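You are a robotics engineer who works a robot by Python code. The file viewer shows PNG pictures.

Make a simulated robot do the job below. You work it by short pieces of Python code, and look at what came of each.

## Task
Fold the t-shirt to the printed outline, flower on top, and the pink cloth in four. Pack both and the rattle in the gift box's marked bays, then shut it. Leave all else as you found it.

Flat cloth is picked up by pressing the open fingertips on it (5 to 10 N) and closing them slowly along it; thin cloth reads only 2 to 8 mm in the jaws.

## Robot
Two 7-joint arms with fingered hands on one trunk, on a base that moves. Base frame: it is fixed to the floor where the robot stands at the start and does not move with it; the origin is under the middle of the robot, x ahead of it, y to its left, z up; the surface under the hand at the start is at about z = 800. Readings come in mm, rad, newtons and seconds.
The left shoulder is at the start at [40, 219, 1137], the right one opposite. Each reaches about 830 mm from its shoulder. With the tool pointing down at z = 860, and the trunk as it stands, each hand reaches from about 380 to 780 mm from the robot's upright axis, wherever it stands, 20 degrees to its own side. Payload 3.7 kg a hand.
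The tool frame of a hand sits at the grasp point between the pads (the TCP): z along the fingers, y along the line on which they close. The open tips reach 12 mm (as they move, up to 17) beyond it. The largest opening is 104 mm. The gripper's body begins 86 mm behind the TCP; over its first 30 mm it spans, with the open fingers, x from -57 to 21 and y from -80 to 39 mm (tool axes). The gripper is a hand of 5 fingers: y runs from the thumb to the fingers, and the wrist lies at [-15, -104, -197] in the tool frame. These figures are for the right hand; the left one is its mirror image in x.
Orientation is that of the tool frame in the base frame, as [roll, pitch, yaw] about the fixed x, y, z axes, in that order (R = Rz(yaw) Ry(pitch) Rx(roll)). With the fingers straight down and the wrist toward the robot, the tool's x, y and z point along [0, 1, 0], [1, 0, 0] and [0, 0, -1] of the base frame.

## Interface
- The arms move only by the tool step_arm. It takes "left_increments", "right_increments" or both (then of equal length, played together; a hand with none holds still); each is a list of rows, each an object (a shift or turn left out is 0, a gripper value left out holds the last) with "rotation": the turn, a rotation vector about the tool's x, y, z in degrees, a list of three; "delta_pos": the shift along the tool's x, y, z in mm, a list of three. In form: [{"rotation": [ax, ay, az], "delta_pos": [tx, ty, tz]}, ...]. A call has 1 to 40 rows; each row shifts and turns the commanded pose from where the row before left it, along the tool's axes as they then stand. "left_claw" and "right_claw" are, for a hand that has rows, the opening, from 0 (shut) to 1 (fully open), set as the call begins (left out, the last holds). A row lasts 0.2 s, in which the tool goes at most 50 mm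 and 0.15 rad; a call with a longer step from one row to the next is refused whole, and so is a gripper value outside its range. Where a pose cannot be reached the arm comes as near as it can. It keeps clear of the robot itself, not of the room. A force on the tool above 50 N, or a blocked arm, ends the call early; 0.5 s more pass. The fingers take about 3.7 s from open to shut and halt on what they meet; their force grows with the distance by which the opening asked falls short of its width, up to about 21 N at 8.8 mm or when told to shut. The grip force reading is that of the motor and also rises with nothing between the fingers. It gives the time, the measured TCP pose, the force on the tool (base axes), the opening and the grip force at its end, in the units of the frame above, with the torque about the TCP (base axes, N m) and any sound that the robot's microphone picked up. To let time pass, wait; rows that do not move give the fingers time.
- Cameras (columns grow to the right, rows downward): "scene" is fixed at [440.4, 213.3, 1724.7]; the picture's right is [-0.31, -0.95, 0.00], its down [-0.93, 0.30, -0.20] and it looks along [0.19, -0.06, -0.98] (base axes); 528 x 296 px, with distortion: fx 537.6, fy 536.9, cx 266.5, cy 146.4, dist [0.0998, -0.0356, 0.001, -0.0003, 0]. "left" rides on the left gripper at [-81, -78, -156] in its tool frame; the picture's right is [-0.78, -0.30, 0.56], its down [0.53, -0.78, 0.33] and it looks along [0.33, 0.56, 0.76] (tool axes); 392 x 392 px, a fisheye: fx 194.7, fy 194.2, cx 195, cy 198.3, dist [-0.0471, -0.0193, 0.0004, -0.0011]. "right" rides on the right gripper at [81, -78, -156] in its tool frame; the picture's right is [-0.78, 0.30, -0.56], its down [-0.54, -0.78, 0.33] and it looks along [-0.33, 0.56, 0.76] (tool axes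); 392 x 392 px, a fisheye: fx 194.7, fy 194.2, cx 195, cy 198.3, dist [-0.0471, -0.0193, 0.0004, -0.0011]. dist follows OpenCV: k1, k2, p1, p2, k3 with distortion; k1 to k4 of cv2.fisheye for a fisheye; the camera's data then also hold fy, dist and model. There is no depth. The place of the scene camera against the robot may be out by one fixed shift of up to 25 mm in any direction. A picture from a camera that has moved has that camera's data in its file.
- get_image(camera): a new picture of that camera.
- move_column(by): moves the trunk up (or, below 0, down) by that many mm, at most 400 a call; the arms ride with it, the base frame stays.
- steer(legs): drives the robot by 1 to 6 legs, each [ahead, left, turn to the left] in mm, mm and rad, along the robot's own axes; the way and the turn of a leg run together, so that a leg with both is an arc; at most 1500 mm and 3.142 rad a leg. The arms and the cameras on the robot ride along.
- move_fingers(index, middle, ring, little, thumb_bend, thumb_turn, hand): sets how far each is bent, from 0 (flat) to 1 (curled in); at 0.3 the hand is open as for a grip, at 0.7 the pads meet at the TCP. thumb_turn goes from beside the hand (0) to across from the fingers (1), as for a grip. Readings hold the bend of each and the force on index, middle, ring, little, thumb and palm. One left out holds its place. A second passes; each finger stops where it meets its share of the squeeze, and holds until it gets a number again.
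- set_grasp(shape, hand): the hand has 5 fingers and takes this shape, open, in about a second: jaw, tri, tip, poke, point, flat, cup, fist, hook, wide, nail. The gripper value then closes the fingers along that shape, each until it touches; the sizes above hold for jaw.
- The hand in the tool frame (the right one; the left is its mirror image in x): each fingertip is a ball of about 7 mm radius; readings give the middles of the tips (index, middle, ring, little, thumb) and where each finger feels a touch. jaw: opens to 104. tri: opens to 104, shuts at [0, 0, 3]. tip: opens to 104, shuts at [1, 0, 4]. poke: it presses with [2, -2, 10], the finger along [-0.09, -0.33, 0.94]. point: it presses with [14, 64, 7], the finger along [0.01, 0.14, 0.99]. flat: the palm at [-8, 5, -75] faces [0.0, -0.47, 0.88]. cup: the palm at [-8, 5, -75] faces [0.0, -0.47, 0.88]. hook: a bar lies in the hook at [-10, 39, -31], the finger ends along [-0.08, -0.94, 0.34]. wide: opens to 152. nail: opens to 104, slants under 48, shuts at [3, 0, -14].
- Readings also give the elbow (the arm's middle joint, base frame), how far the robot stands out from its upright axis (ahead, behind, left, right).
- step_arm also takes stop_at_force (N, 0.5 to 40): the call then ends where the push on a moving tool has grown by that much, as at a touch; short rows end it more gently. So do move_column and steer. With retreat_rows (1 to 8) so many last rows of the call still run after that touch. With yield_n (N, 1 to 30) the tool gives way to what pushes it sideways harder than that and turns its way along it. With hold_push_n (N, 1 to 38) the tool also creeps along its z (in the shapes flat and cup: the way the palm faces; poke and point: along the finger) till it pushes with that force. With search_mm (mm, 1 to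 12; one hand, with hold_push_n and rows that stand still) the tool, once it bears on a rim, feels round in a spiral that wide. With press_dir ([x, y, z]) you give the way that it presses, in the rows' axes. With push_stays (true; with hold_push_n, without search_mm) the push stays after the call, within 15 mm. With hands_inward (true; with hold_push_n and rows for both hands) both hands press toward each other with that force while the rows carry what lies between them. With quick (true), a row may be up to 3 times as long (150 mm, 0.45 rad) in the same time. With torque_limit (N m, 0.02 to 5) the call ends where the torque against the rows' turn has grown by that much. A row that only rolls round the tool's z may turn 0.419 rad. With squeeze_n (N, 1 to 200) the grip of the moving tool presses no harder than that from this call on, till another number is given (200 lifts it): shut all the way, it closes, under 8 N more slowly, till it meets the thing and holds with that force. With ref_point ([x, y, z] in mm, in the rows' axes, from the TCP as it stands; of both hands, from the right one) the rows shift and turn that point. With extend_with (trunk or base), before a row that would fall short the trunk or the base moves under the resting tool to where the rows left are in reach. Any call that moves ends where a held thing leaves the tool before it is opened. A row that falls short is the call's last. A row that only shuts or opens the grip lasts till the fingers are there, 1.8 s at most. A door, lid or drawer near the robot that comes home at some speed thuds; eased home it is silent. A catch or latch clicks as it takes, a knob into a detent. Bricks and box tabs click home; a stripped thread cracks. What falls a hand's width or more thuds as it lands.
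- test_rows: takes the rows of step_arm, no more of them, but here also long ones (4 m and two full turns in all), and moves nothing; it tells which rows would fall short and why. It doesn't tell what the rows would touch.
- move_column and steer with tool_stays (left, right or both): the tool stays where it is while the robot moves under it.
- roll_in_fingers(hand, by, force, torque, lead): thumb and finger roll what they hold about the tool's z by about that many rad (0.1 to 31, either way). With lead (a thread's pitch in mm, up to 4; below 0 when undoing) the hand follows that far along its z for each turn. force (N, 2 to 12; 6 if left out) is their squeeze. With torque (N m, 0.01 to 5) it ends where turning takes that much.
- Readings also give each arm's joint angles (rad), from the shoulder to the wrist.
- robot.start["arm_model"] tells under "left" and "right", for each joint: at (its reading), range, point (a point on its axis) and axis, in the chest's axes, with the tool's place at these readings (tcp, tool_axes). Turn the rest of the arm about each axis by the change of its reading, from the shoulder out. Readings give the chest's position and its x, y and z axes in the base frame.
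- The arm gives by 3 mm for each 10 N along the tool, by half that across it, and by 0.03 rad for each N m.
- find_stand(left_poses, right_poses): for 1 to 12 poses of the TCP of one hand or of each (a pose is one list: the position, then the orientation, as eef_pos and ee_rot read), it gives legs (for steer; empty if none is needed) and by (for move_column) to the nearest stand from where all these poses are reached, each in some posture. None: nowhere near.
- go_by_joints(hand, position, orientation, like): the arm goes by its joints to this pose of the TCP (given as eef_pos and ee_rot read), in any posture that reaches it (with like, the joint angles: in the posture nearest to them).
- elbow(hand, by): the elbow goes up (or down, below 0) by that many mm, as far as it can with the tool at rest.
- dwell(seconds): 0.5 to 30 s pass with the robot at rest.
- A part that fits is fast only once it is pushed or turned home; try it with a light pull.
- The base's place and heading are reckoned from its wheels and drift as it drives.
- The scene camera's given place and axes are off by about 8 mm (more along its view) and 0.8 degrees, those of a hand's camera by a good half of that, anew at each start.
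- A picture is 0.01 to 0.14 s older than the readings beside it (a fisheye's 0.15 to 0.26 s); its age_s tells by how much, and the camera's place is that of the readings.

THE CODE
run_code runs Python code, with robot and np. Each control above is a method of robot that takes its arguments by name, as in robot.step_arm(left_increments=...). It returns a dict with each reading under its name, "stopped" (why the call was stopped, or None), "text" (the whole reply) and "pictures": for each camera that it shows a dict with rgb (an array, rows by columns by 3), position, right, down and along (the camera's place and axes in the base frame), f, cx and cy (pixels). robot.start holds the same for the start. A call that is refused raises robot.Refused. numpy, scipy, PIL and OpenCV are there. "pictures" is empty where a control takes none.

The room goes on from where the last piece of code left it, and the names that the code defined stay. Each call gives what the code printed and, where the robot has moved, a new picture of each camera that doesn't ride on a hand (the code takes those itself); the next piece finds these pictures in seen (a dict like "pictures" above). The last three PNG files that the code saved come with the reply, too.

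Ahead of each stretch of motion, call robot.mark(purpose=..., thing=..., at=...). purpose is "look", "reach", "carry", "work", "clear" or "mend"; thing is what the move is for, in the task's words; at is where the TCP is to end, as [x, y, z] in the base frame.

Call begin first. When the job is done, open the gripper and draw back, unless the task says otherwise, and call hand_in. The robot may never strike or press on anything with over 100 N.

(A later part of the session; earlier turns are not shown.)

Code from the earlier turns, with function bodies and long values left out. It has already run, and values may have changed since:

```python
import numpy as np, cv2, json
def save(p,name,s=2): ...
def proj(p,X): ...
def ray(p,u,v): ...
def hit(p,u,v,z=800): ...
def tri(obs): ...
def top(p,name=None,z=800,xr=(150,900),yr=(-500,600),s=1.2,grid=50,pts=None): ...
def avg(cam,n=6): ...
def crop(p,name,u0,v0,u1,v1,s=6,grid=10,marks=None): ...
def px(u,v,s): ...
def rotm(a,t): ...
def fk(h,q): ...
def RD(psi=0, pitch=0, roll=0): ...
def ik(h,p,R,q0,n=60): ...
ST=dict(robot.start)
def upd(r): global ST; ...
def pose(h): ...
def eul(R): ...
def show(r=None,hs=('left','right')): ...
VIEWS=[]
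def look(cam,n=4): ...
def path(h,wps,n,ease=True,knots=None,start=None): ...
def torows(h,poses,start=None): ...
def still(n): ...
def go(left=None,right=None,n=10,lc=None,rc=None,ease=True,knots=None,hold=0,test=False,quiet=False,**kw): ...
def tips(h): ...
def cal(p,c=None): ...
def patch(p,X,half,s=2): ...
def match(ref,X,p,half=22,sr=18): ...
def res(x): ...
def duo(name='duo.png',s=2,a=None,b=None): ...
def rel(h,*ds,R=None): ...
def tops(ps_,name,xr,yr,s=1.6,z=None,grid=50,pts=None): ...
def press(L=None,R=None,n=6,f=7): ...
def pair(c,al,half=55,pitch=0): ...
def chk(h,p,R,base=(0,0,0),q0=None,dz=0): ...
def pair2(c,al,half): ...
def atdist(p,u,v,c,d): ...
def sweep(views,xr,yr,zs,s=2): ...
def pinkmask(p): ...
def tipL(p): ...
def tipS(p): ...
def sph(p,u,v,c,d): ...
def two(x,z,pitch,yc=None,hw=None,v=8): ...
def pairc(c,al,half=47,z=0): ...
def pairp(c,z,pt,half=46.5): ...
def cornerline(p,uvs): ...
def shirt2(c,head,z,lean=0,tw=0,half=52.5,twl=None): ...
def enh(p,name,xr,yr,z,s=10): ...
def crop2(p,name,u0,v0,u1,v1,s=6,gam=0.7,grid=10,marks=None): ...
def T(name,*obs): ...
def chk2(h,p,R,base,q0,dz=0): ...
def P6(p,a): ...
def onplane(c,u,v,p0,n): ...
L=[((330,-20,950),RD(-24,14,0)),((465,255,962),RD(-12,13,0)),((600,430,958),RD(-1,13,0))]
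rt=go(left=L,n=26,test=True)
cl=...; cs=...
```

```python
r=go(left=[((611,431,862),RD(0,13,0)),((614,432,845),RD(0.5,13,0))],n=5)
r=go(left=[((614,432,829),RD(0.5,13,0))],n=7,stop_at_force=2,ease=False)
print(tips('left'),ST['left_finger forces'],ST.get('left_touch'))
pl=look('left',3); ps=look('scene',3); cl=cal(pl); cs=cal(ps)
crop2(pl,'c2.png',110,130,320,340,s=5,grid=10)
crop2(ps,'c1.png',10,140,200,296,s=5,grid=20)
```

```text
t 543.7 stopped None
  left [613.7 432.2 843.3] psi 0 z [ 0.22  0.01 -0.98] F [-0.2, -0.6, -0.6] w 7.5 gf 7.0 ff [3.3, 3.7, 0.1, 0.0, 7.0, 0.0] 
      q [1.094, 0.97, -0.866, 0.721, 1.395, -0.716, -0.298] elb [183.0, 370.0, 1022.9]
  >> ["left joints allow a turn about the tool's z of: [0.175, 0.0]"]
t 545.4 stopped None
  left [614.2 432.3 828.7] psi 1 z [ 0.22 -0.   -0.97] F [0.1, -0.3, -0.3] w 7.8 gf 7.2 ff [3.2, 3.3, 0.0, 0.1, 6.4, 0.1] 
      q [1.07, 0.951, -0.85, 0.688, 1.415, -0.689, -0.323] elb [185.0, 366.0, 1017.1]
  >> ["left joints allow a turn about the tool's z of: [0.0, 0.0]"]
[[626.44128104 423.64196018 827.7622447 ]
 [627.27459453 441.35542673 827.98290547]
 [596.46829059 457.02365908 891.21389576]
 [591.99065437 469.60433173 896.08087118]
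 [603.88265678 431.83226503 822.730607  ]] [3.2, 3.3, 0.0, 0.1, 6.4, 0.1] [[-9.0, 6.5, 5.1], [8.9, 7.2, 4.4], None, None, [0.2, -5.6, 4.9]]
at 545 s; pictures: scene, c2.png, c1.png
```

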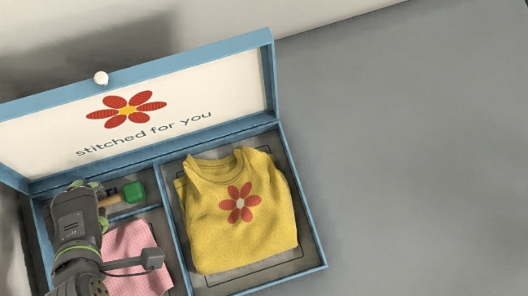

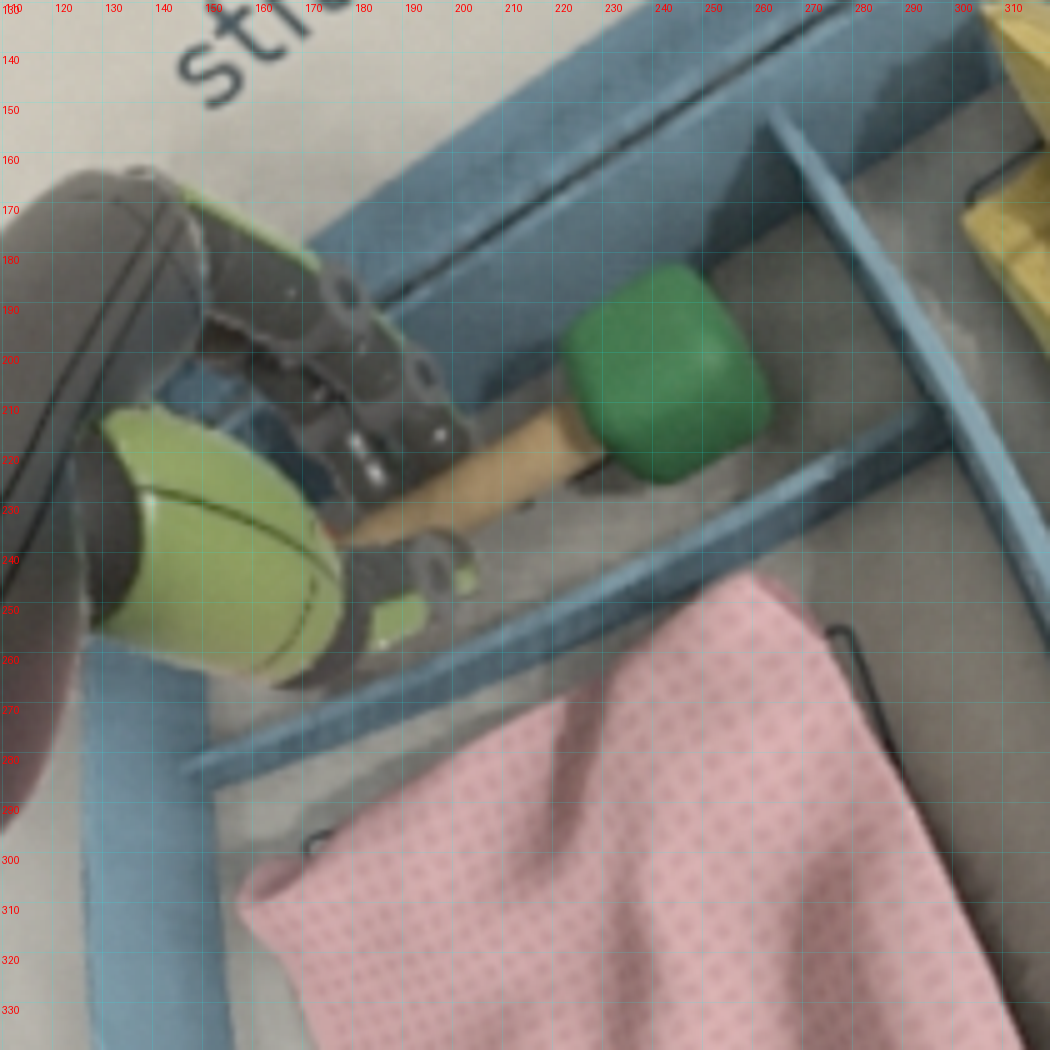

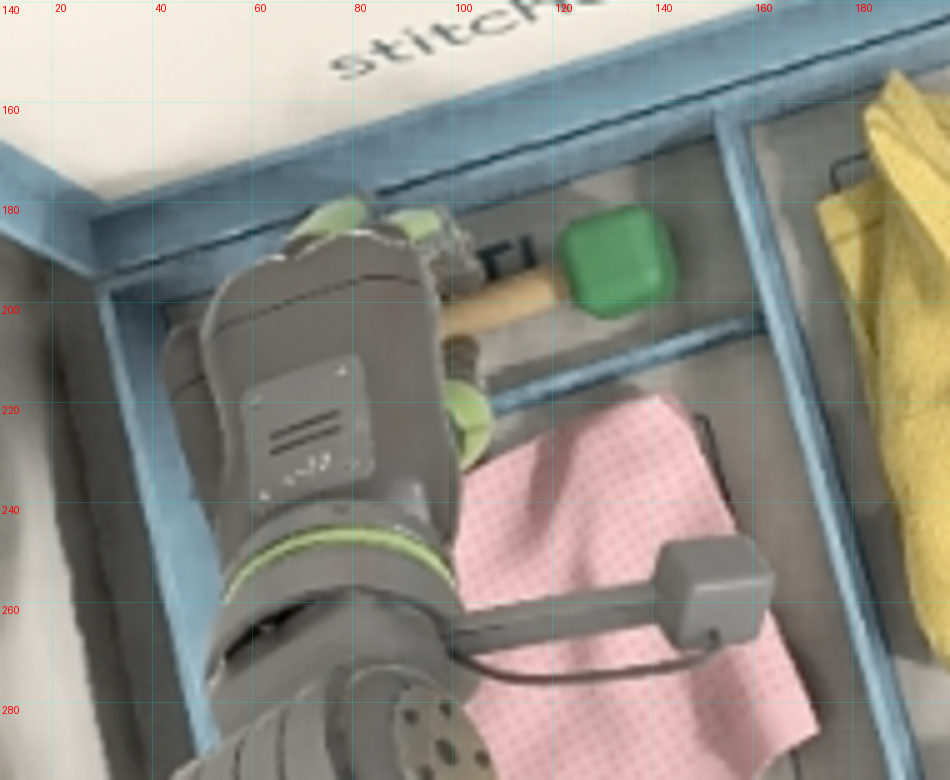

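```python
robot.mark(purpose='clear',thing='rattle',at=[598,428,900])
r=go([],None,n=3,lc=0.17)
r=go(left=[((611,432,858),None),((598,428,900),RD(3,13,-3))],n=6,stop_at_force=3)
pl=look('left',3); ps=look('scene',3); cl=cal(pl); cs=cal(ps)
crop2(pl,'c2.png',110,130,340,360,s=4,grid=20)
crop2(ps,'c1.png',70,55,130,105,s=14,grid=10)
B=tuple(ST['robot x, y, heading']); q=ST['left_joint angles']; dz=ST['chest position'][2]-1135.3
print(dz)
H=np.array([658,335,840.]); K=np.array([709,333,1095.]); rad=np.hypot(*(K-H)[[0,2]]); a0=np.degrees(np.arctan2(K[2]-H[2],H[0]-K[0])); print(rad,a0)
for psi,pit in [(90,0),(80,0),(90,-15)]:
  for ang,ro in [(a0,-62),(75,-60),(45,-55),(20,-50),(2.5,-45),(2.5,-55)]:
    p=H+rad*np.array([-np.cos(np.radians(ang)),0,np.sin(np.radians(ang))])
    print(psi,pit,ro,np.round(p),chk('left',p,RD(psi,pit,ro),base=B,q0=q,dz=dz))
print(np.round(RD(90,0,-62),2))
```

```text
t 546.9 stopped None
  left [614.  431.9 829.2] psi 1 z [ 0.22 -0.   -0.97] F [0.0, -0.3, 0.1] w 17.3 gf 0.0 ff [0.1, 0.0, 0.0, 0.1, 0.1, 0.0] 
      q [1.07, 0.953, -0.852, 0.691, 1.414, -0.689, -0.319] elb [184.0, 366.2, 1017.0]
  >> ["left joints allow a turn about the tool's z of: [0.0, 0.0]"]
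t 550.2 stopped None
  left [598.2 427.9 899.8] psi 3 z [ 0.23 -0.04 -0.97] F [-0.1, -0.3, 0.0] w 17.3 gf 0.1 ff [0.0, 0.1, 0.1, 0.1, 0.0, 0.0] 
      q [1.122, 1.079, -0.846, 0.918, 1.328, -0.822, -0.093] elb [161.9, 393.0, 1041.1]
  >> ["left joints allow a turn about the tool's z of: [0.524, -1.571]"]
-36.399999999999864
260.049995193232 101.30993247402021
90 0 -62 [ 709.  335. 1095.] err0/0 mg0.81 q[ 1.29  0.49 -0.4   0.89 -0.2  -1.2   2.  ] elb[ 266.  248. 1042.]
90 0 -60 [ 591.  335. 1091.] err0/0 mg0.40 q[ 1.    0.76 -0.36  1.59 -0.   -1.61  2.02] elb[208. 327. 990.]
90 0 -55 [ 474.  335. 1024.] err0/0 mg0.24 q[ 0.66  1.15 -0.38  2.08  0.29 -1.77  2.36] elb[ 110.  415. 1004.]
90 0 -50 [414. 335. 929.] err0/0 mg0.26 q[ 0.27  1.36 -0.38  2.25  0.31 -1.68  2.68] elb[  53.  446. 1034.]
90 0 -45 [398. 335. 851.] err0/0 mg0.32 q[-0.04  1.06 -0.13  2.2   0.08 -1.66  2.47] elb[ 25. 417. 944.]
90 0 -55 [398. 335. 851.] err0/0 mg0.30 q[-0.18  0.67  0.11  2.22 -0.25 -1.47  2.24] elb[-23. 347. 854.]
80 0 -62 [ 709.  335. 1095.] err0/0 mg0.90 q[ 1.27  0.62 -0.49  0.97  0.07 -1.11  1.9 ] elb[ 252.  283. 1041.]
80 0 -60 [ 591.  335. 1091.] err0/0 mg0.56 q[ 1.    0.94 -0.44  1.63  0.26 -1.45  2.03] elb[ 179.  368. 1010.]
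80 0 -55 [ 474.  335. 1024.] err0/0 mg0.41 q[ 0.65  1.4  -0.48  2.1   0.49 -1.47  2.44] elb[  69.  446. 1061.]
80 0 -50 [414. 335. 929.] err0/0 mg0.23 q[ 0.73  1.6  -0.97  2.27  0.38 -1.35  2.78] elb[  29.  458. 1104.]
80 0 -45 [398. 335. 851.] err0/0 mg0.16 q[ 0.34  1.53 -0.79  2.22  0.25 -1.34  2.84] elb[  39.  456. 1080.]
80 0 -55 [398. 335. 851.] err4/6 mg0.02 q[ 0.21  1.54 -0.79  2.23  0.01 -1.3   2.98] elb[  35.  457. 1082.]
90 -15 -62 [ 709.  335. 1095.] err0/0 mg0.77 q[ 1.38  0.53 -0.45  0.82  0.05 -1.24  2.09] elb[ 266.  258. 1065.]
90 -15 -60 [ 591.  335. 1091.] err0/0 mg0.38 q[ 1.08  0.84 -0.42  1.54  0.28 -1.63  2.21] elb[ 203.  346. 1016.]
90 -15 -55 [ 474.  335. 1024.] err0/0 mg0.35 q[ 0.71  1.27 -0.4   2.04  0.6  -1.66  2.55] elb[  94.  432. 1037.]
90 -15 -50 [414. 335. 929.] err0/0 mg0.09 q[ 0.72  1.58 -0.85  2.22  0.63 -1.39  2.91] elb[  35.  457. 1101.]
90 -15 -45 [398. 335. 851.] err0/0 mg0.03 q[ 0.44  1.54 -0.79  2.18  0.52 -1.3   2.97] elb[  39.  456. 1086.]
90 -15 -55 [398. 335. 851.] err9/13 mg0.02 q[ 0.08  1.54 -0.55  2.22  0.27 -1.3   2.98] elb[  36.  456. 1081.]
[[-0.47  0.    0.88]
 [ 0.    1.   -0.  ]
 [-0.88  0.   -0.47]]
at 550 s; pictures: scene, c2.png, c1.png
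```

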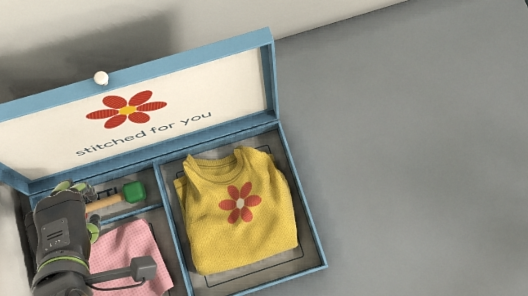

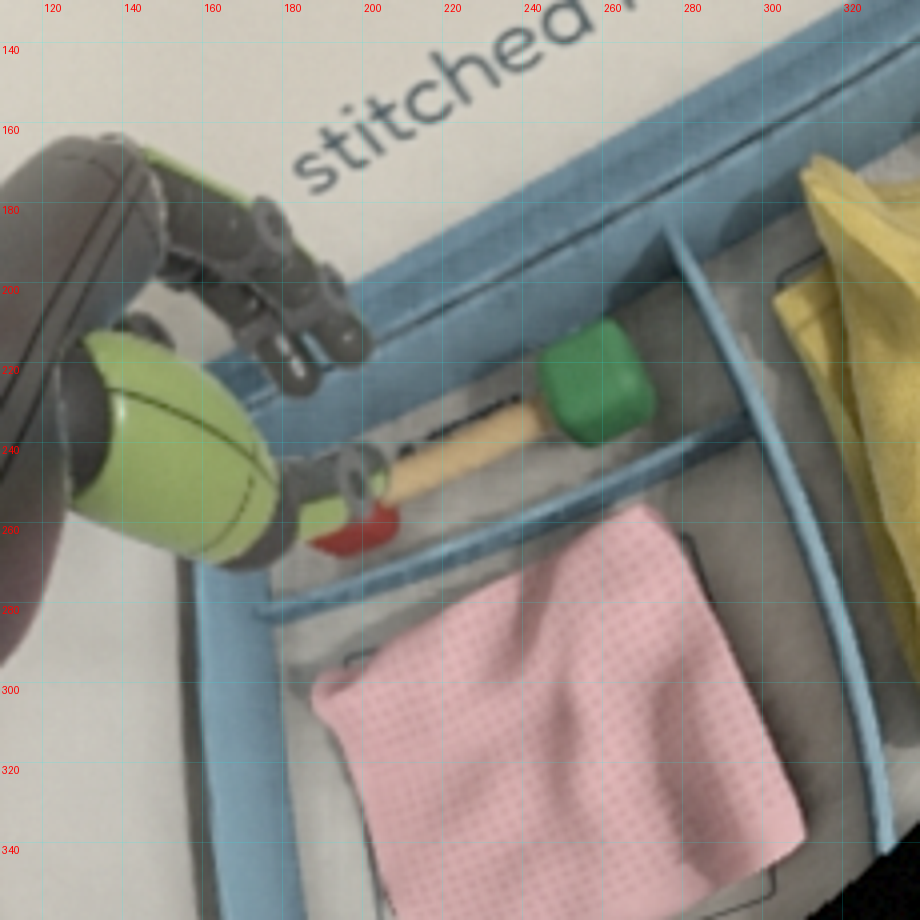

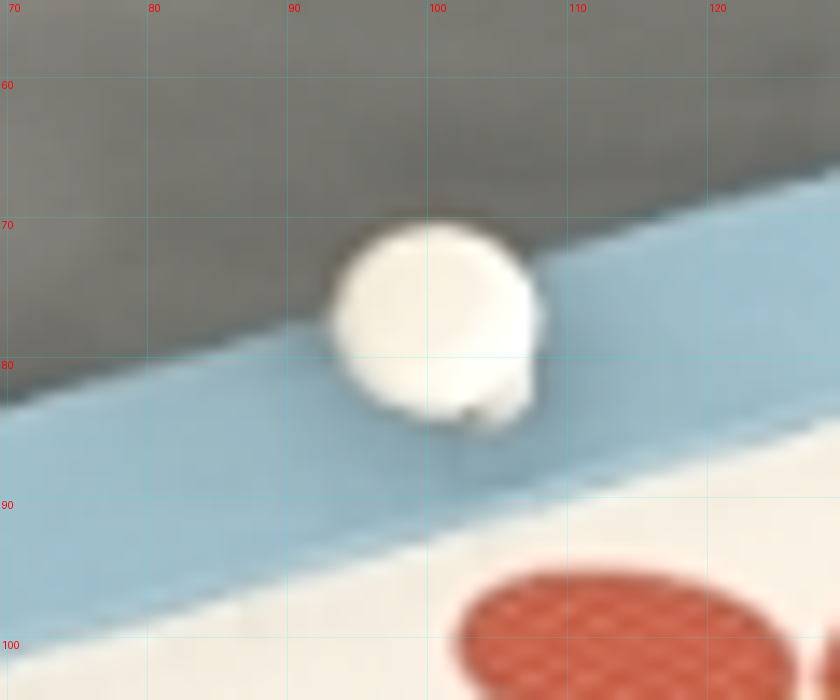

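```python
import cv2
from PIL import Image, ImageDraw
def ymask(p):
    h=cv2.cvtColor(p['rgb'],cv2.COLOR_RGB2HSV).astype(int)
    m=((h[...,0]>=17)&(h[...,0]<=32)&(h[...,1]>95)).astype(np.uint8)
    n,lab,st,_=cv2.connectedComponentsWithStats(m)
    k=1+np.argmax(st[1:,4]); m=(lab==k).astype(np.uint8)
    cs_,_=cv2.findContours(m,cv2.RETR_EXTERNAL,cv2.CHAIN_APPROX_NONE)
    return max(cs_,key=len)[:,0,:].astype(float)
def V(cam,t): return min([v for v in VIEWS if v['cam']==cam],key=lambda v:abs(v['t']-t))
sel=[V('scene',519),V('left',444.3),V('right',444.3),V('left',476),V('left',550.2),V('left',483.6),V('left',467.6)]
cols=['white','red','cyan','lime','orange','magenta','yellow']
S=4; im=Image.new('RGB',(260*S,260*S),(30,30,30)); d=ImageDraw.Draw(im)
def W(x,y): return ((360-y)*S,(665-x)*S)
for x in range(420,660,20): d.line([W(x,100),W(x,360)],fill=(60,60,60)); d.text(W(x,358),str(x))
for y in range(120,360,20): d.line([W(405,y),W(665,y)],fill=(60,60,60)); d.text(W(662,y),str(y))
d.polygon([W(430,149),W(432,312),W(627,309),W(625,147)],outline=(120,160,255))
for v,c in zip(sel,cols):
    cv=cal(v); ct=ymask(v); P=np.array([hit(cv,u,w,828) for u,w in ct])
    d.line([W(p[0],p[1]) for p in P],fill=c)
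    print(c,v['cam'],v['t'],np.round(v['position']),np.round(P[:,0].min()),np.round(P[:,0].max()),np.round(P[:,1].min()),np.round(P[:,1].max()))
im.save('t1.png')
```

```text
white scene 518.9 [ 440.  213. 1725.] 444.0 643.0 137.0 324.0
red left 444.3 [ 463.  282. 1061.] 449.0 645.0 132.0 318.0
cyan right 444.3 [ 438.  154. 1051.] 440.0 634.0 135.0 323.0
lime left 475.1 [ 271.  351. 1084.] 432.0 636.0 138.0 326.0
orange left 550.2 [ 490.  348. 1037.] 452.0 644.0 135.0 324.0
magenta left 483.6 [ 410.  349. 1026.] 441.0 638.0 136.0 326.0
yellow left 467.6 [ 250.  128. 1108.] 435.0 645.0 125.0 317.0
at 550 s; pictures: t1.png
```

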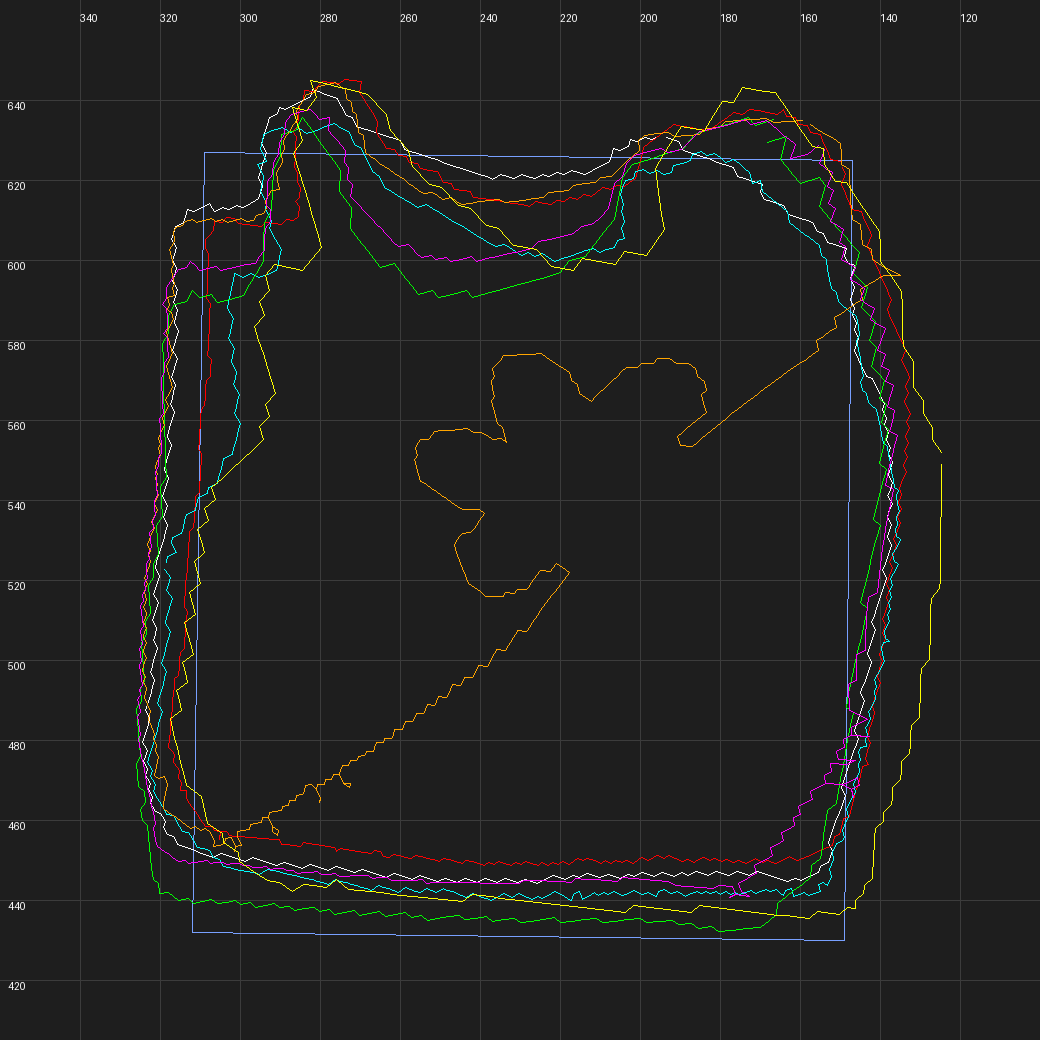

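```python
ct=ymask(V('scene',519)); P=np.array([hit(cal(V('scene',519)),u,w,830) for u,w in ct])[:,:2].astype(np.float32); print(cv2.minAreaRect(P))
T('knob',(cs,100.7,77.3),(cal(V('left',475.1)),141.7,28.3))
T('knob',(cs,100.7,77.3),(cal(V('left',444.3)),39,125.5),(cal(V('right',444.3)),252,43),(cal(V('left',475.1)),141.7,28.3))
crop2(V('left',475.1),'c1.png',120,10,170,50,s=14,grid=10)
crop2(V('left',444.3),'c2.png',20,105,70,150,s=14,grid=10)
crop2(V('right',449.4),'c3.png',100,0,200,110,s=8,grid=10)
L=[((585,400,980),RD(28,8,-20)),((600,355,1075),RD(65,3,-46)),((650,333,1128),RD(90,0,-60))]
rt=go(left=L,n=20,test=True)
```

```text
((541.1568603515625, 228.50733947753906), (183.6041717529297, 195.43283081054688), 86.69551086425781)
knob [ 708.  327. 1090.] [[1.1, -0.2], [-0.6, 0.3]]
knob [ 706.  324. 1094.] [[2.9, -0.4], [-2.0, 5.2], [0.4, 1.0], [-0.6, -1.3]]
TEST every row is in reach
left fingertips at the last pose, as now bent (base frame): [[657.0, 349.0, 1134.0], [648.0, 349.0, 1118.0], [588.0, 326.0, 1134.0], [578.0, 324.0, 1128.0], [652.0, 316.0, 1127.0]]
at 550 s; pictures: scene, c1.png, c2.png, c3.png
```

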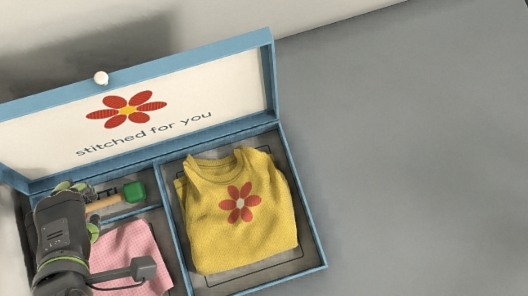

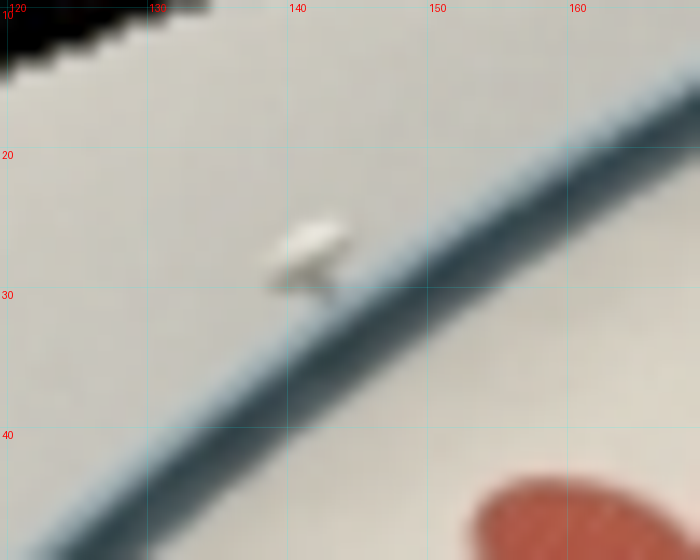

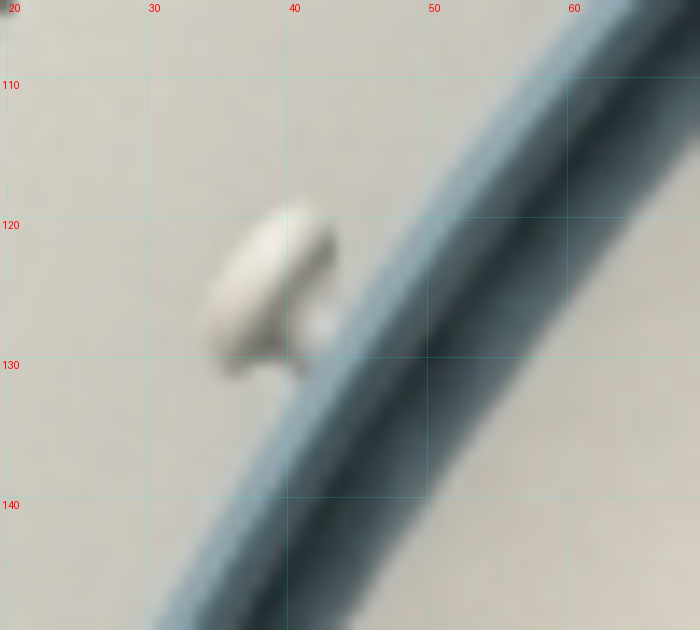

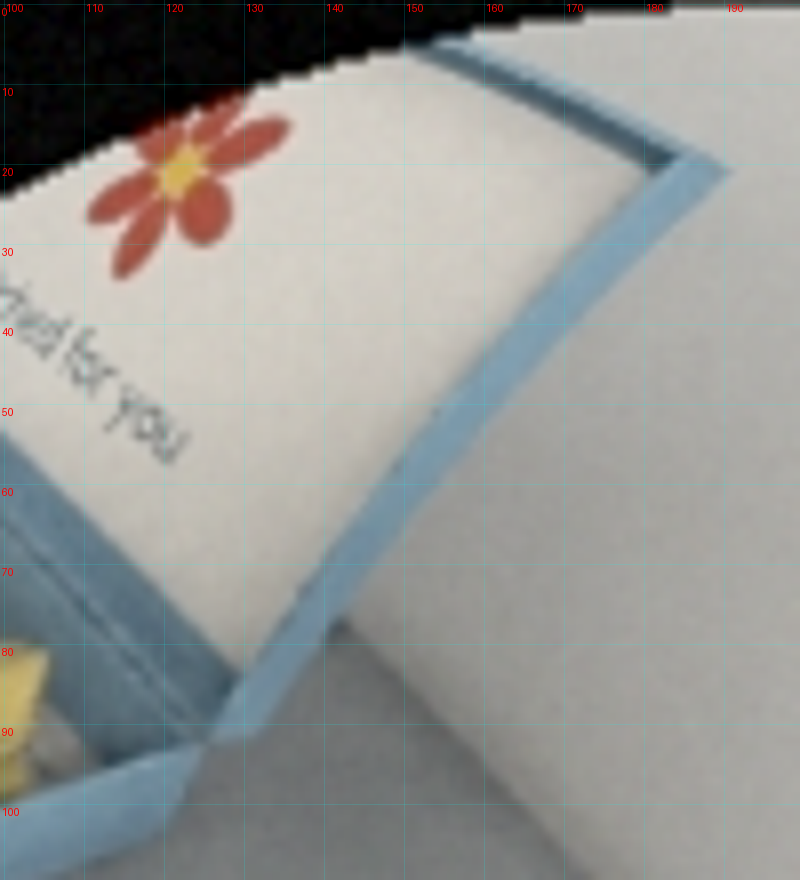

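```python
robot.mark(purpose='reach',thing='gift box lid',at=[704,327,1096])
p,R=pose('left')
r=robot.set_grasp(shape='tip',hand='left'); upd(r); show(r,('left',))
print(ST['left_fingertips'],ST['left_bend'])
L=[((580,400,980),RD(28,8,-20)),((598,352,1075),RD(65,3,-46)),((655,328,1126),RD(90,0,-60))]
r=go(left=L,n=20,lc=0.38)
print(ST['left_fingertips'],tips('left'))
pl=look('left',3); ps=look('scene',3); cl=cal(pl); cs=cal(ps)
crop2(pl,'c2.png',0,0,392,392,s=3,grid=40)
```

```text
t 551.1 stopped None
  left [598.4 427.9 899.8] psi 3 z [ 0.23 -0.04 -0.97] F [-0.1, -0.3, 0.1] w 91.5 gf 0.2 ff [0.0, 0.0, 0.0, 0.0, 0.0, 0.0] 
      q [1.122, 1.079, -0.846, 0.916, 1.328, -0.822, -0.093] elb [161.9, 393.0, 1041.1]
[[-1.9, 57.8, 1.6], [8.5, -3.9, -44.1], [25.4, -6.5, -56.4], [36.0, -9.0, -62.0], [-0.2, -59.2, 2.0]] [0.32, 0.91, 0.95, 0.96, 0.34, 0.98]
t 555.8 stopped None
  left [ 654.4  327.4 1126.9] psi 90 z [ 0.87  0.   -0.5 ] F [-0.9, -0.3, 0.0] w 37.4 gf 0.0 ff [0.0, 0.1, 0.0, 0.0, 0.0, 0.0] 
      q [1.405, 0.782, -0.853, 1.236, 0.199, -1.461, 2.182] elb [234.8, 322.0, 1075.9]
  >> ["left joints allow a turn about the tool's z of: [3.142, -1.222]"]
[[0.7, 26.7, 3.9], [8.3, -4.4, -47.4], [25.4, -6.5, -56.4], [36.0, -9.0, -62.0], [-0.2, -26.9, 2.8]] [[ 657.38967324  354.11788345 1124.49031992]
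 [ 609.17750212  322.84138852 1143.30593633]
 [ 592.85540594  320.77004136 1132.95612005]
 [ 582.72126987  318.28773656 1126.54461094]
 [ 656.96987747  300.51088095 1125.5358128 ]]
at 556 s; pictures: scene, c2.png
```

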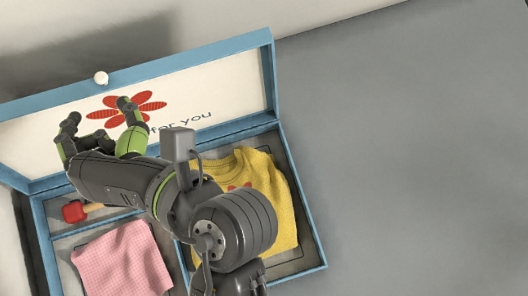

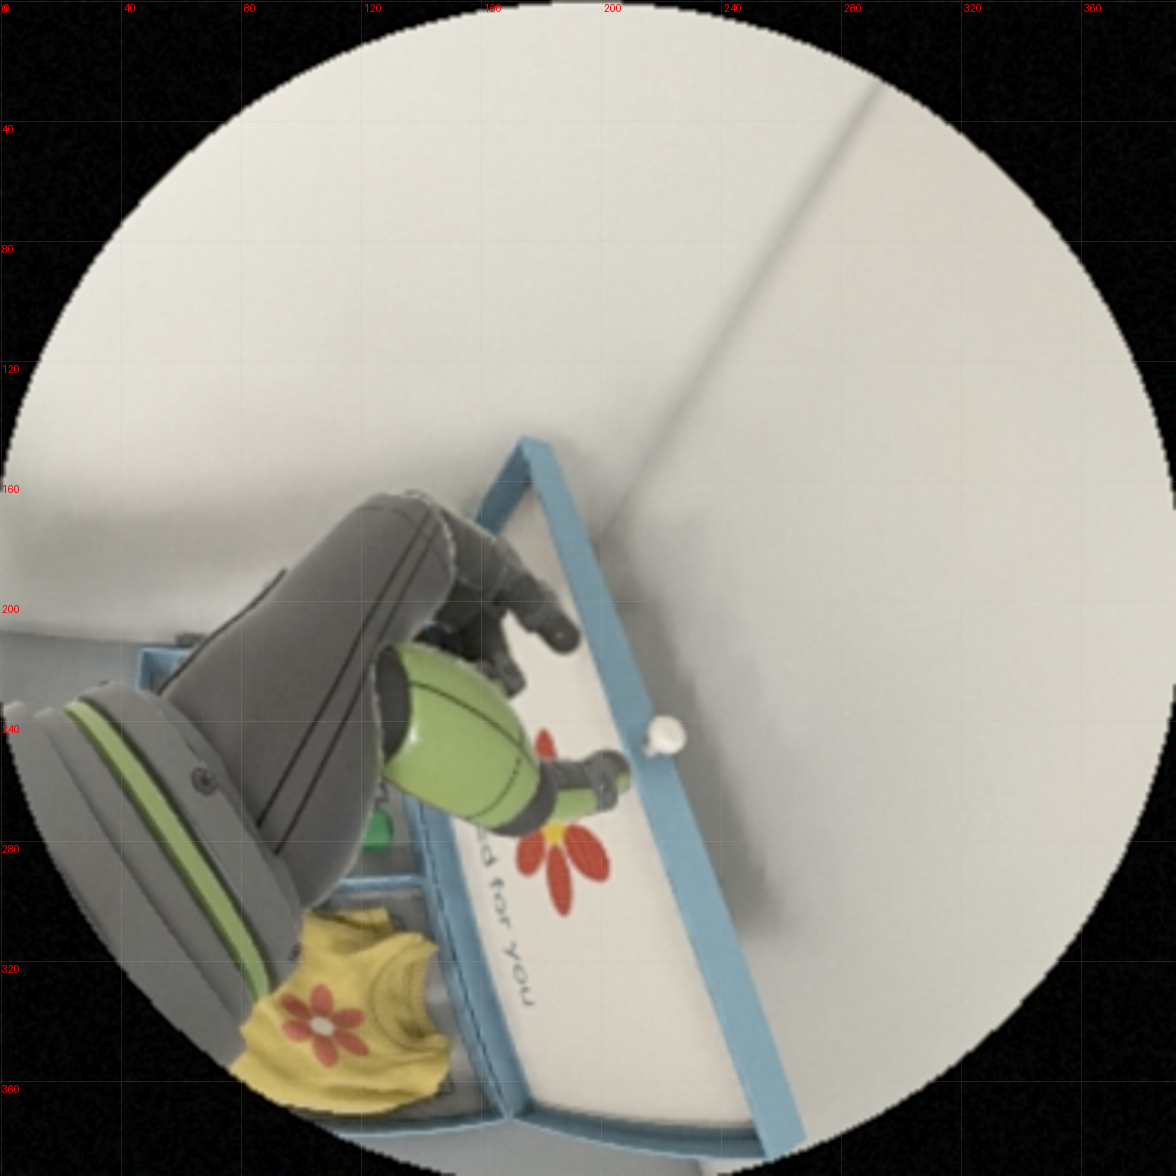

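```python
t=tips('left')
crop2(ps,'c1.png',50,60,150,145,s=10,grid=10,marks=None)
crop2(pl,'c2.png',170,195,245,275,s=12,grid=10,gam=1.0)
print([np.round(proj(cs,x),1) for x in (t[0],t[4])],[np.round(proj(cl,x),1) for x in (t[0],t[4])])
T('knob',(cs,100.7,77.3),(cl,221.8,244.6))
T('hinge R',(cs,278.5,120),(cl,170,371))
crop2(ps,'c3.png',255,15,300,135,s=8,grid=10)
```

```text
[array([ 80.6, 115.6]), array([127.9, 101. ])] [array([187.7, 209. ]), array([204., 255.])]
knob [ 711.  327. 1087.] [[1.7, -1.7], [-1.6, -1.6]]
hinge R [651. 119. 840.] [[-0.2, -0.9], [-0.6, 0.0]]
at 556 s; pictures: c1.png, c2.png, c3.png
```

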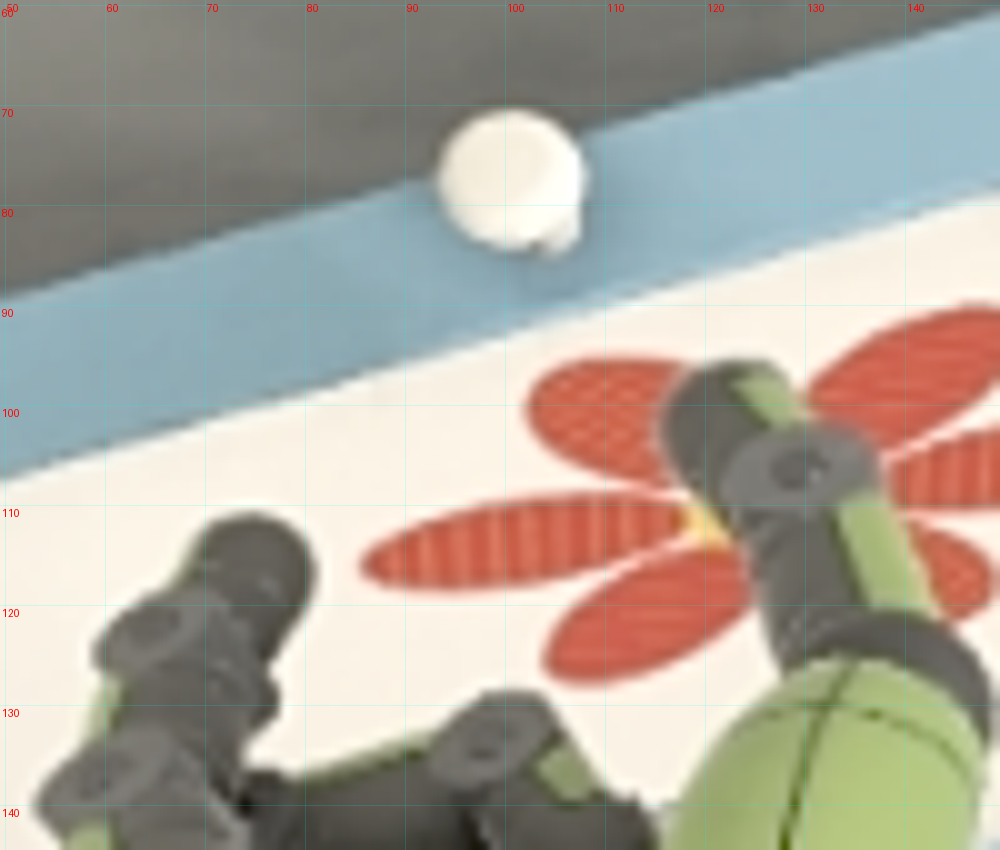

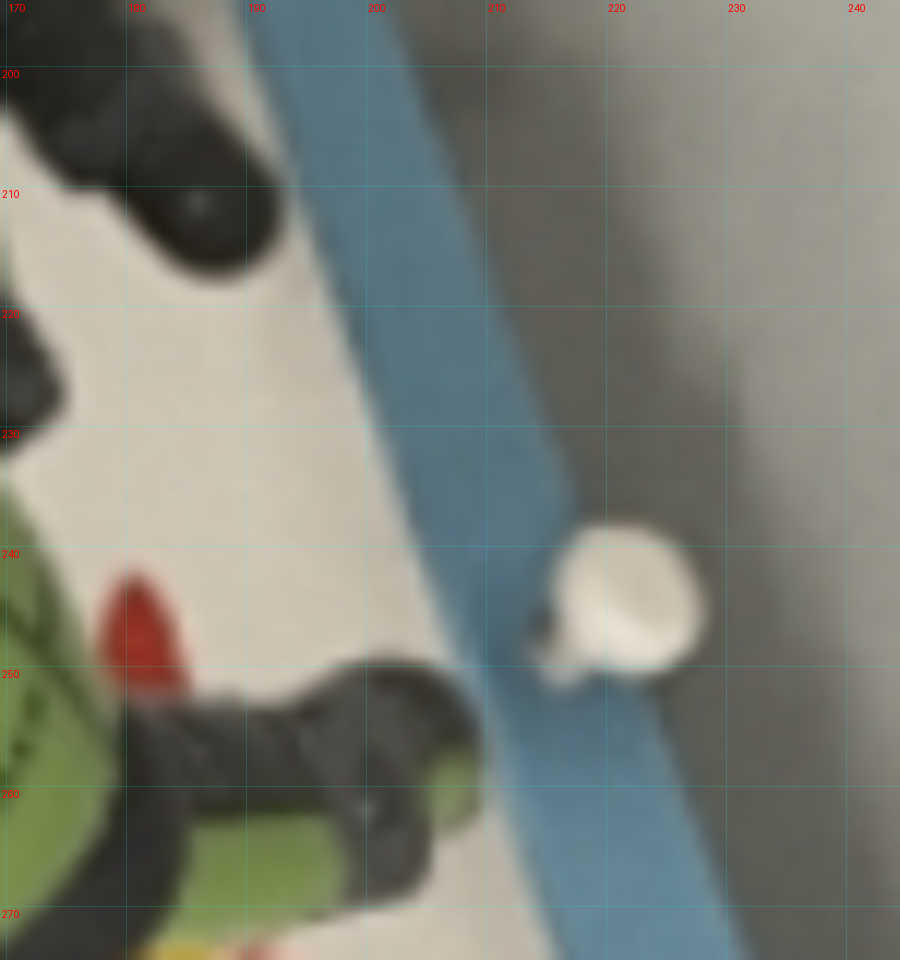

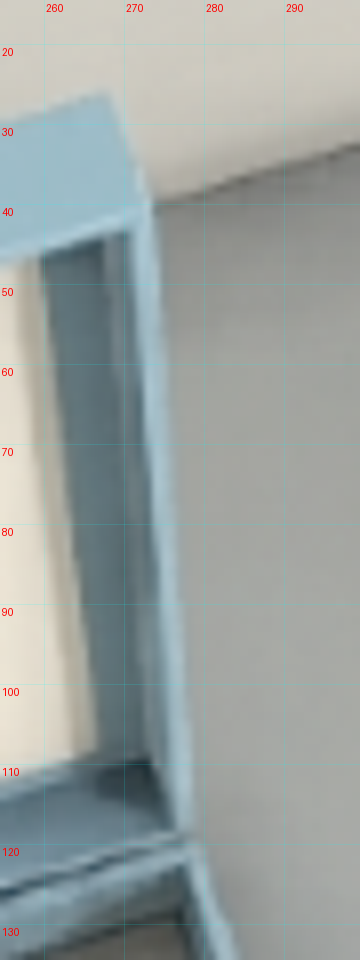

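```python
T('knob corr',(cs,106.5,76.3),(cl,222.4,242.6))
T('stem base',(cs,104.5+5.8,82-1),(cl,216.5+0.7,249-1.9))
T('tips chk',(cs,74.7,117),(cl,187.3,211.8)); T('thumb',(cs,122,101.5),(cl,203,256))
T('knob raw',(cs,100.7,77.3),(cl,221.7,244.5))
T('lid R corner',(cs,273.5,40.5),(cl,256.5,386))
T('lid R corner out',(cs,268,26),(cl,268,379))
print(np.round(hit(cs,278.5,119,840),1),np.round(hit(cs,29,194.5,840),1),np.round(hit(cs,327,266.5,840),1))
```

```text
knob corr [ 701.  320. 1103.] [[-0.3, 0.2], [0.3, 0.2]]
stem base [ 698.  318. 1095.] [[-0.1, 0.1], [0.1, 0.1]]
tips chk [ 667.  365. 1104.] [[0.3, -1.5], [-1.4, -0.5]]
thumb [ 667.  308. 1105.] [[1.2, -1.5], [-1.6, -1.4]]
knob raw [ 711.  327. 1087.] [[1.7, -1.7], [-1.5, -1.5]]
lid R corner [ 686.  117. 1089.] [[1.1, 1.3], [1.3, -1.0]]
lid R corner out [ 705.  118. 1089.] [[1.5, 1.4], [1.4, -1.3]]
[651.3 118.8 840. ] [660.2 534.6 840. ] [401.6 124.1 840. ]
at 556 s; pictures: none, as the robot has not moved
```

```python
r=go(left=[((680,321,1116),None),((698,319.5,1106.5),RD(89,0,-60))],n=6,lc=0.3,stop_at_force=2.5)
t=tips('left'); print(t[[0,4]])
pl=look('left',3); ps=look('scene',3); cl=cal(pl); cs=cal(ps)
crop2(ps,'c1.png',60,50,150,125,s=11,grid=10)
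crop2(pl,'c2.png',160,190,235,275,s=11,grid=10,gam=1.0)
```

```text
t 558.4 stopped None
  left [ 697.9  319.4 1107.4] psi 89 z [ 0.87 -0.02 -0.5 ] F [-1.0, -0.3, 0.1] w 30.9 gf 0.0 ff [0.0, 0.0, 0.0, 0.1, 0.0, 0.0] 
      q [1.433, 0.661, -0.862, 0.988, 0.157, -1.302, 2.173] elb [254.0, 287.9, 1079.0]
  >> ["left joints allow a turn about the tool's z of: [2.618, -0.698]"]
[[ 702.07364166  342.30917899 1104.92003359]
 [ 700.31908643  295.63729882 1105.52595261]]
at 558 s; pictures: scene, c1.png, c2.png
```

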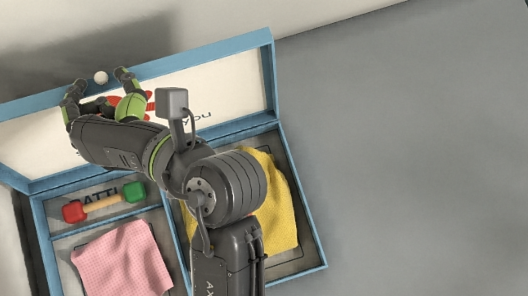

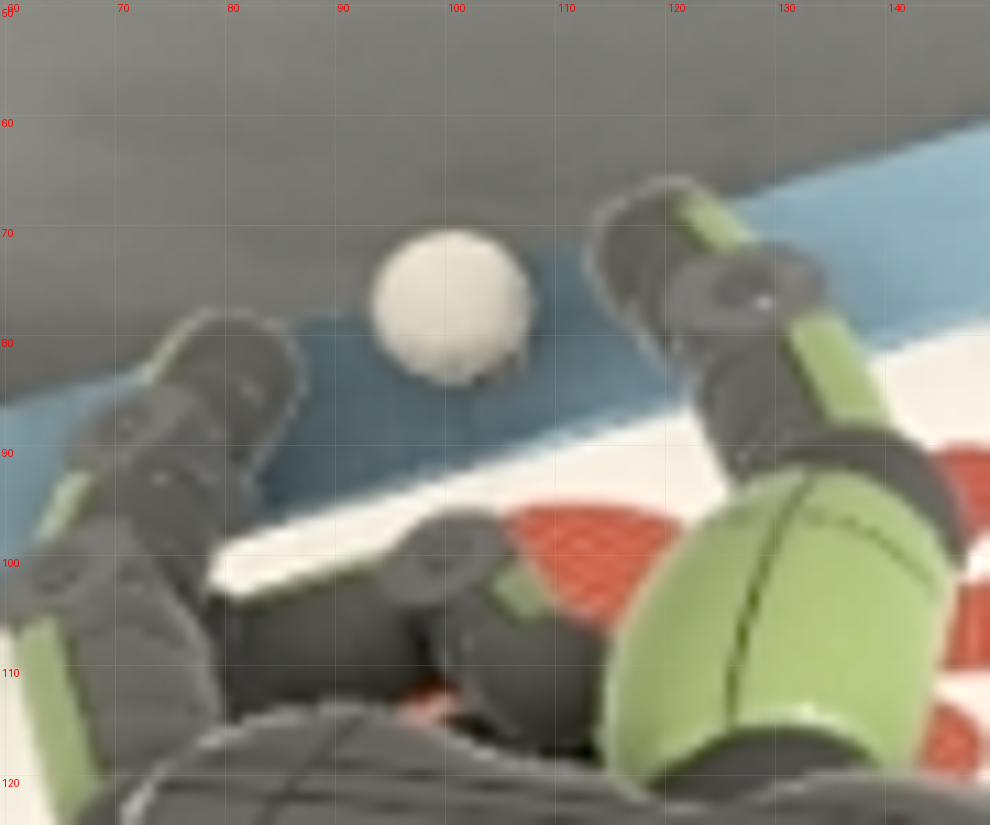

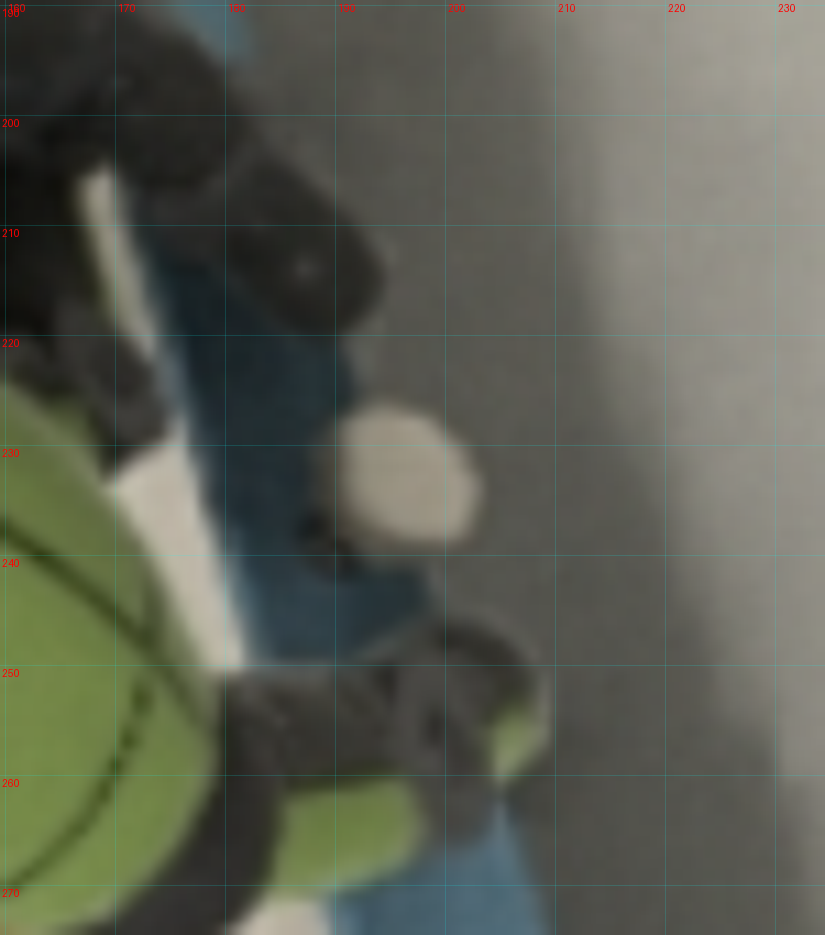

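```python
r=go(left=[((698.6,319,1106.5),None)],n=6,lc=0,squeeze_n=8)
print(ST['left_fingertips'],ST['left_finger forces'],ST.get('left_touch'))
p0,R0=pose('left'); t=tips('left'); K0=(t[0]+t[4])/2; print(p0,K0)
off=R0.T@(K0-p0); print(off)
Hh=np.array([652.5,K0[1]+1.0,843.]); ex=np.array([np.cos(np.radians(-1.2)),np.sin(np.radians(-1.2)),0]); ez=np.array([0,0,1.])
dk=K0-Hh; rad=np.hypot(dk@ex,dk[2]); a0=np.degrees(np.arctan2(dk[2],-dk@ex)); print(rad,a0)
def lidpose(a,dr=0,H=None):
    H=Hh if H is None else H
    K=H+(rad+dr)*(-np.cos(np.radians(a))*ex+np.sin(np.radians(a))*ez)
    ro=np.interp(a,[2,45,100],[-45,-54,-60])
    R=RD(89,0,ro); return K-R@off,R
Lall=[lidpose(a) for a in np.linspace(a0,2.4,21)[1:]]
rt=go(left=Lall,n=40,test=True)
pl=look('left',2); crop2(pl,'c2.png',160,190,235,275,s=9,grid=10,gam=0.8)
```

```text
t 560.9 stopped None
  left [ 698.5  319.2 1106.2] psi 89 z [ 0.87 -0.02 -0.5 ] F [-2.0, 0.8, 0.8] w 8.8 gf 8.4 ff [7.9, 0.0, 0.0, 0.0, 7.2, 0.1] 
      q [1.431, 0.658, -0.864, 0.981, 0.154, -1.299, 2.175] elb [255.1, 286.9, 1078.9]
  >> ["left joints allow a turn about the tool's z of: [2.618, -0.698]"]
[[-1.5, 11.7, 4.7], [9.9, -1.9, -59.6], [25.6, -6.6, -64.5], [36.9, -6.0, -69.6], [0.7, -14.4, 3.5]] [7.9, 0.0, 0.0, 0.0, 7.2, 0.1] [[0.4, 6.4, 4.8], None, None, None, [0.1, -9.9, 4.5]]
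[ 698.5  319.2 1106.2] [ 702.23243341  317.77452293 1104.51790132]
[-0.4  -1.35  4.1 ]
266.2065474433051 100.76939952577958
TEST every row is in reach
left fingertips at the last pose, as now bent (base frame): [[388.0, 336.0, 856.0], [335.0, 324.0, 892.0], [320.0, 320.0, 885.0], [308.0, 320.0, 881.0], [385.0, 311.0, 855.0]]
at 561 s; pictures: scene, c2.png
```

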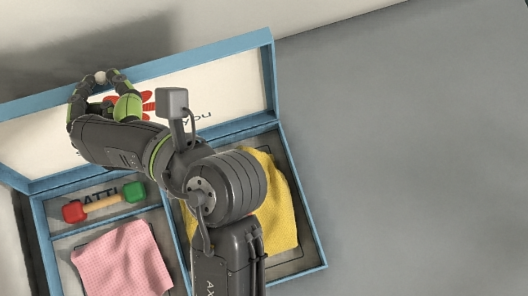

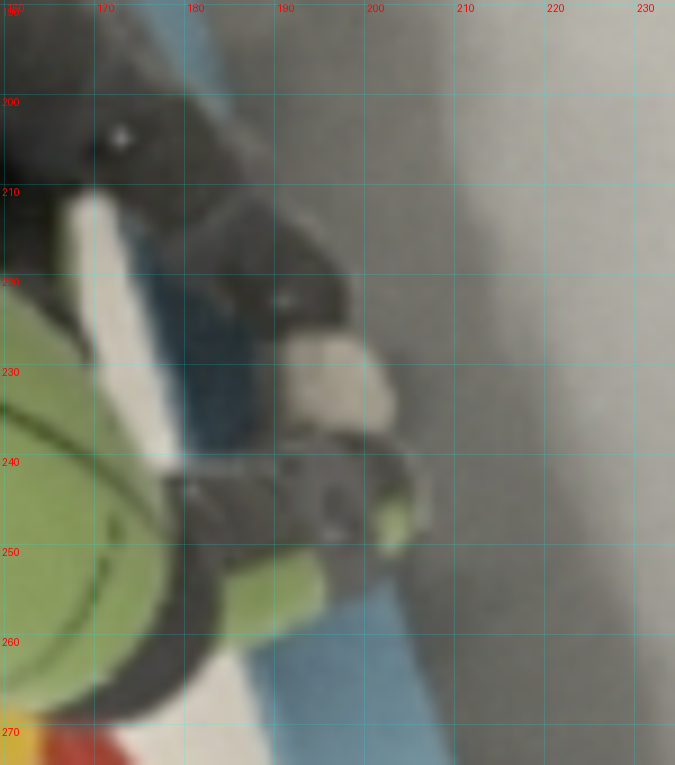

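```python
robot.mark(purpose='work',thing='gift box lid',at=[384,326,857])
L=[lidpose(a) for a in np.linspace(a0,66,9)[1:]]
r=go(left=L,n=14)
print(ST['left_fingertips'],ST['left_finger forces'],ST.get('left_touch'),ST['left_wrist_torque'])
pl=look('left',2); crop2(pl,'c2.png',100,130,320,350,s=4,grid=20,gam=0.8)
```

```text
t 564.1 stopped None
  left [ 540.3  323.6 1087.7] psi 89 z [ 0.83 -0.01 -0.55] F [-1.0, 1.5, 0.3] w 8.2 gf 4.9 ff [6.2, 0.0, 0.0, 0.0, 4.6, 0.1] 
      q [1.196, 1.077, -0.792, 1.806, 0.36, -1.721, 2.307] elb [165.9, 392.0, 1054.9]
  >> ["left joints allow a turn about the tool's z of: [1.745, -1.047]"]
[[-1.0, 11.3, 4.0], [9.9, -1.9, -59.6], [24.4, -4.2, -66.2], [37.9, -5.6, -70.7], [-0.3, -13.6, 3.2]] [6.2, 0.0, 0.0, 0.0, 4.6, 0.1] [[-0.7, 5.6, 5.9], None, None, None, [-1.0, -7.1, 4.3]] [0.05, -0.07, -0.04]
at 564 s; pictures: scene, c2.png
```

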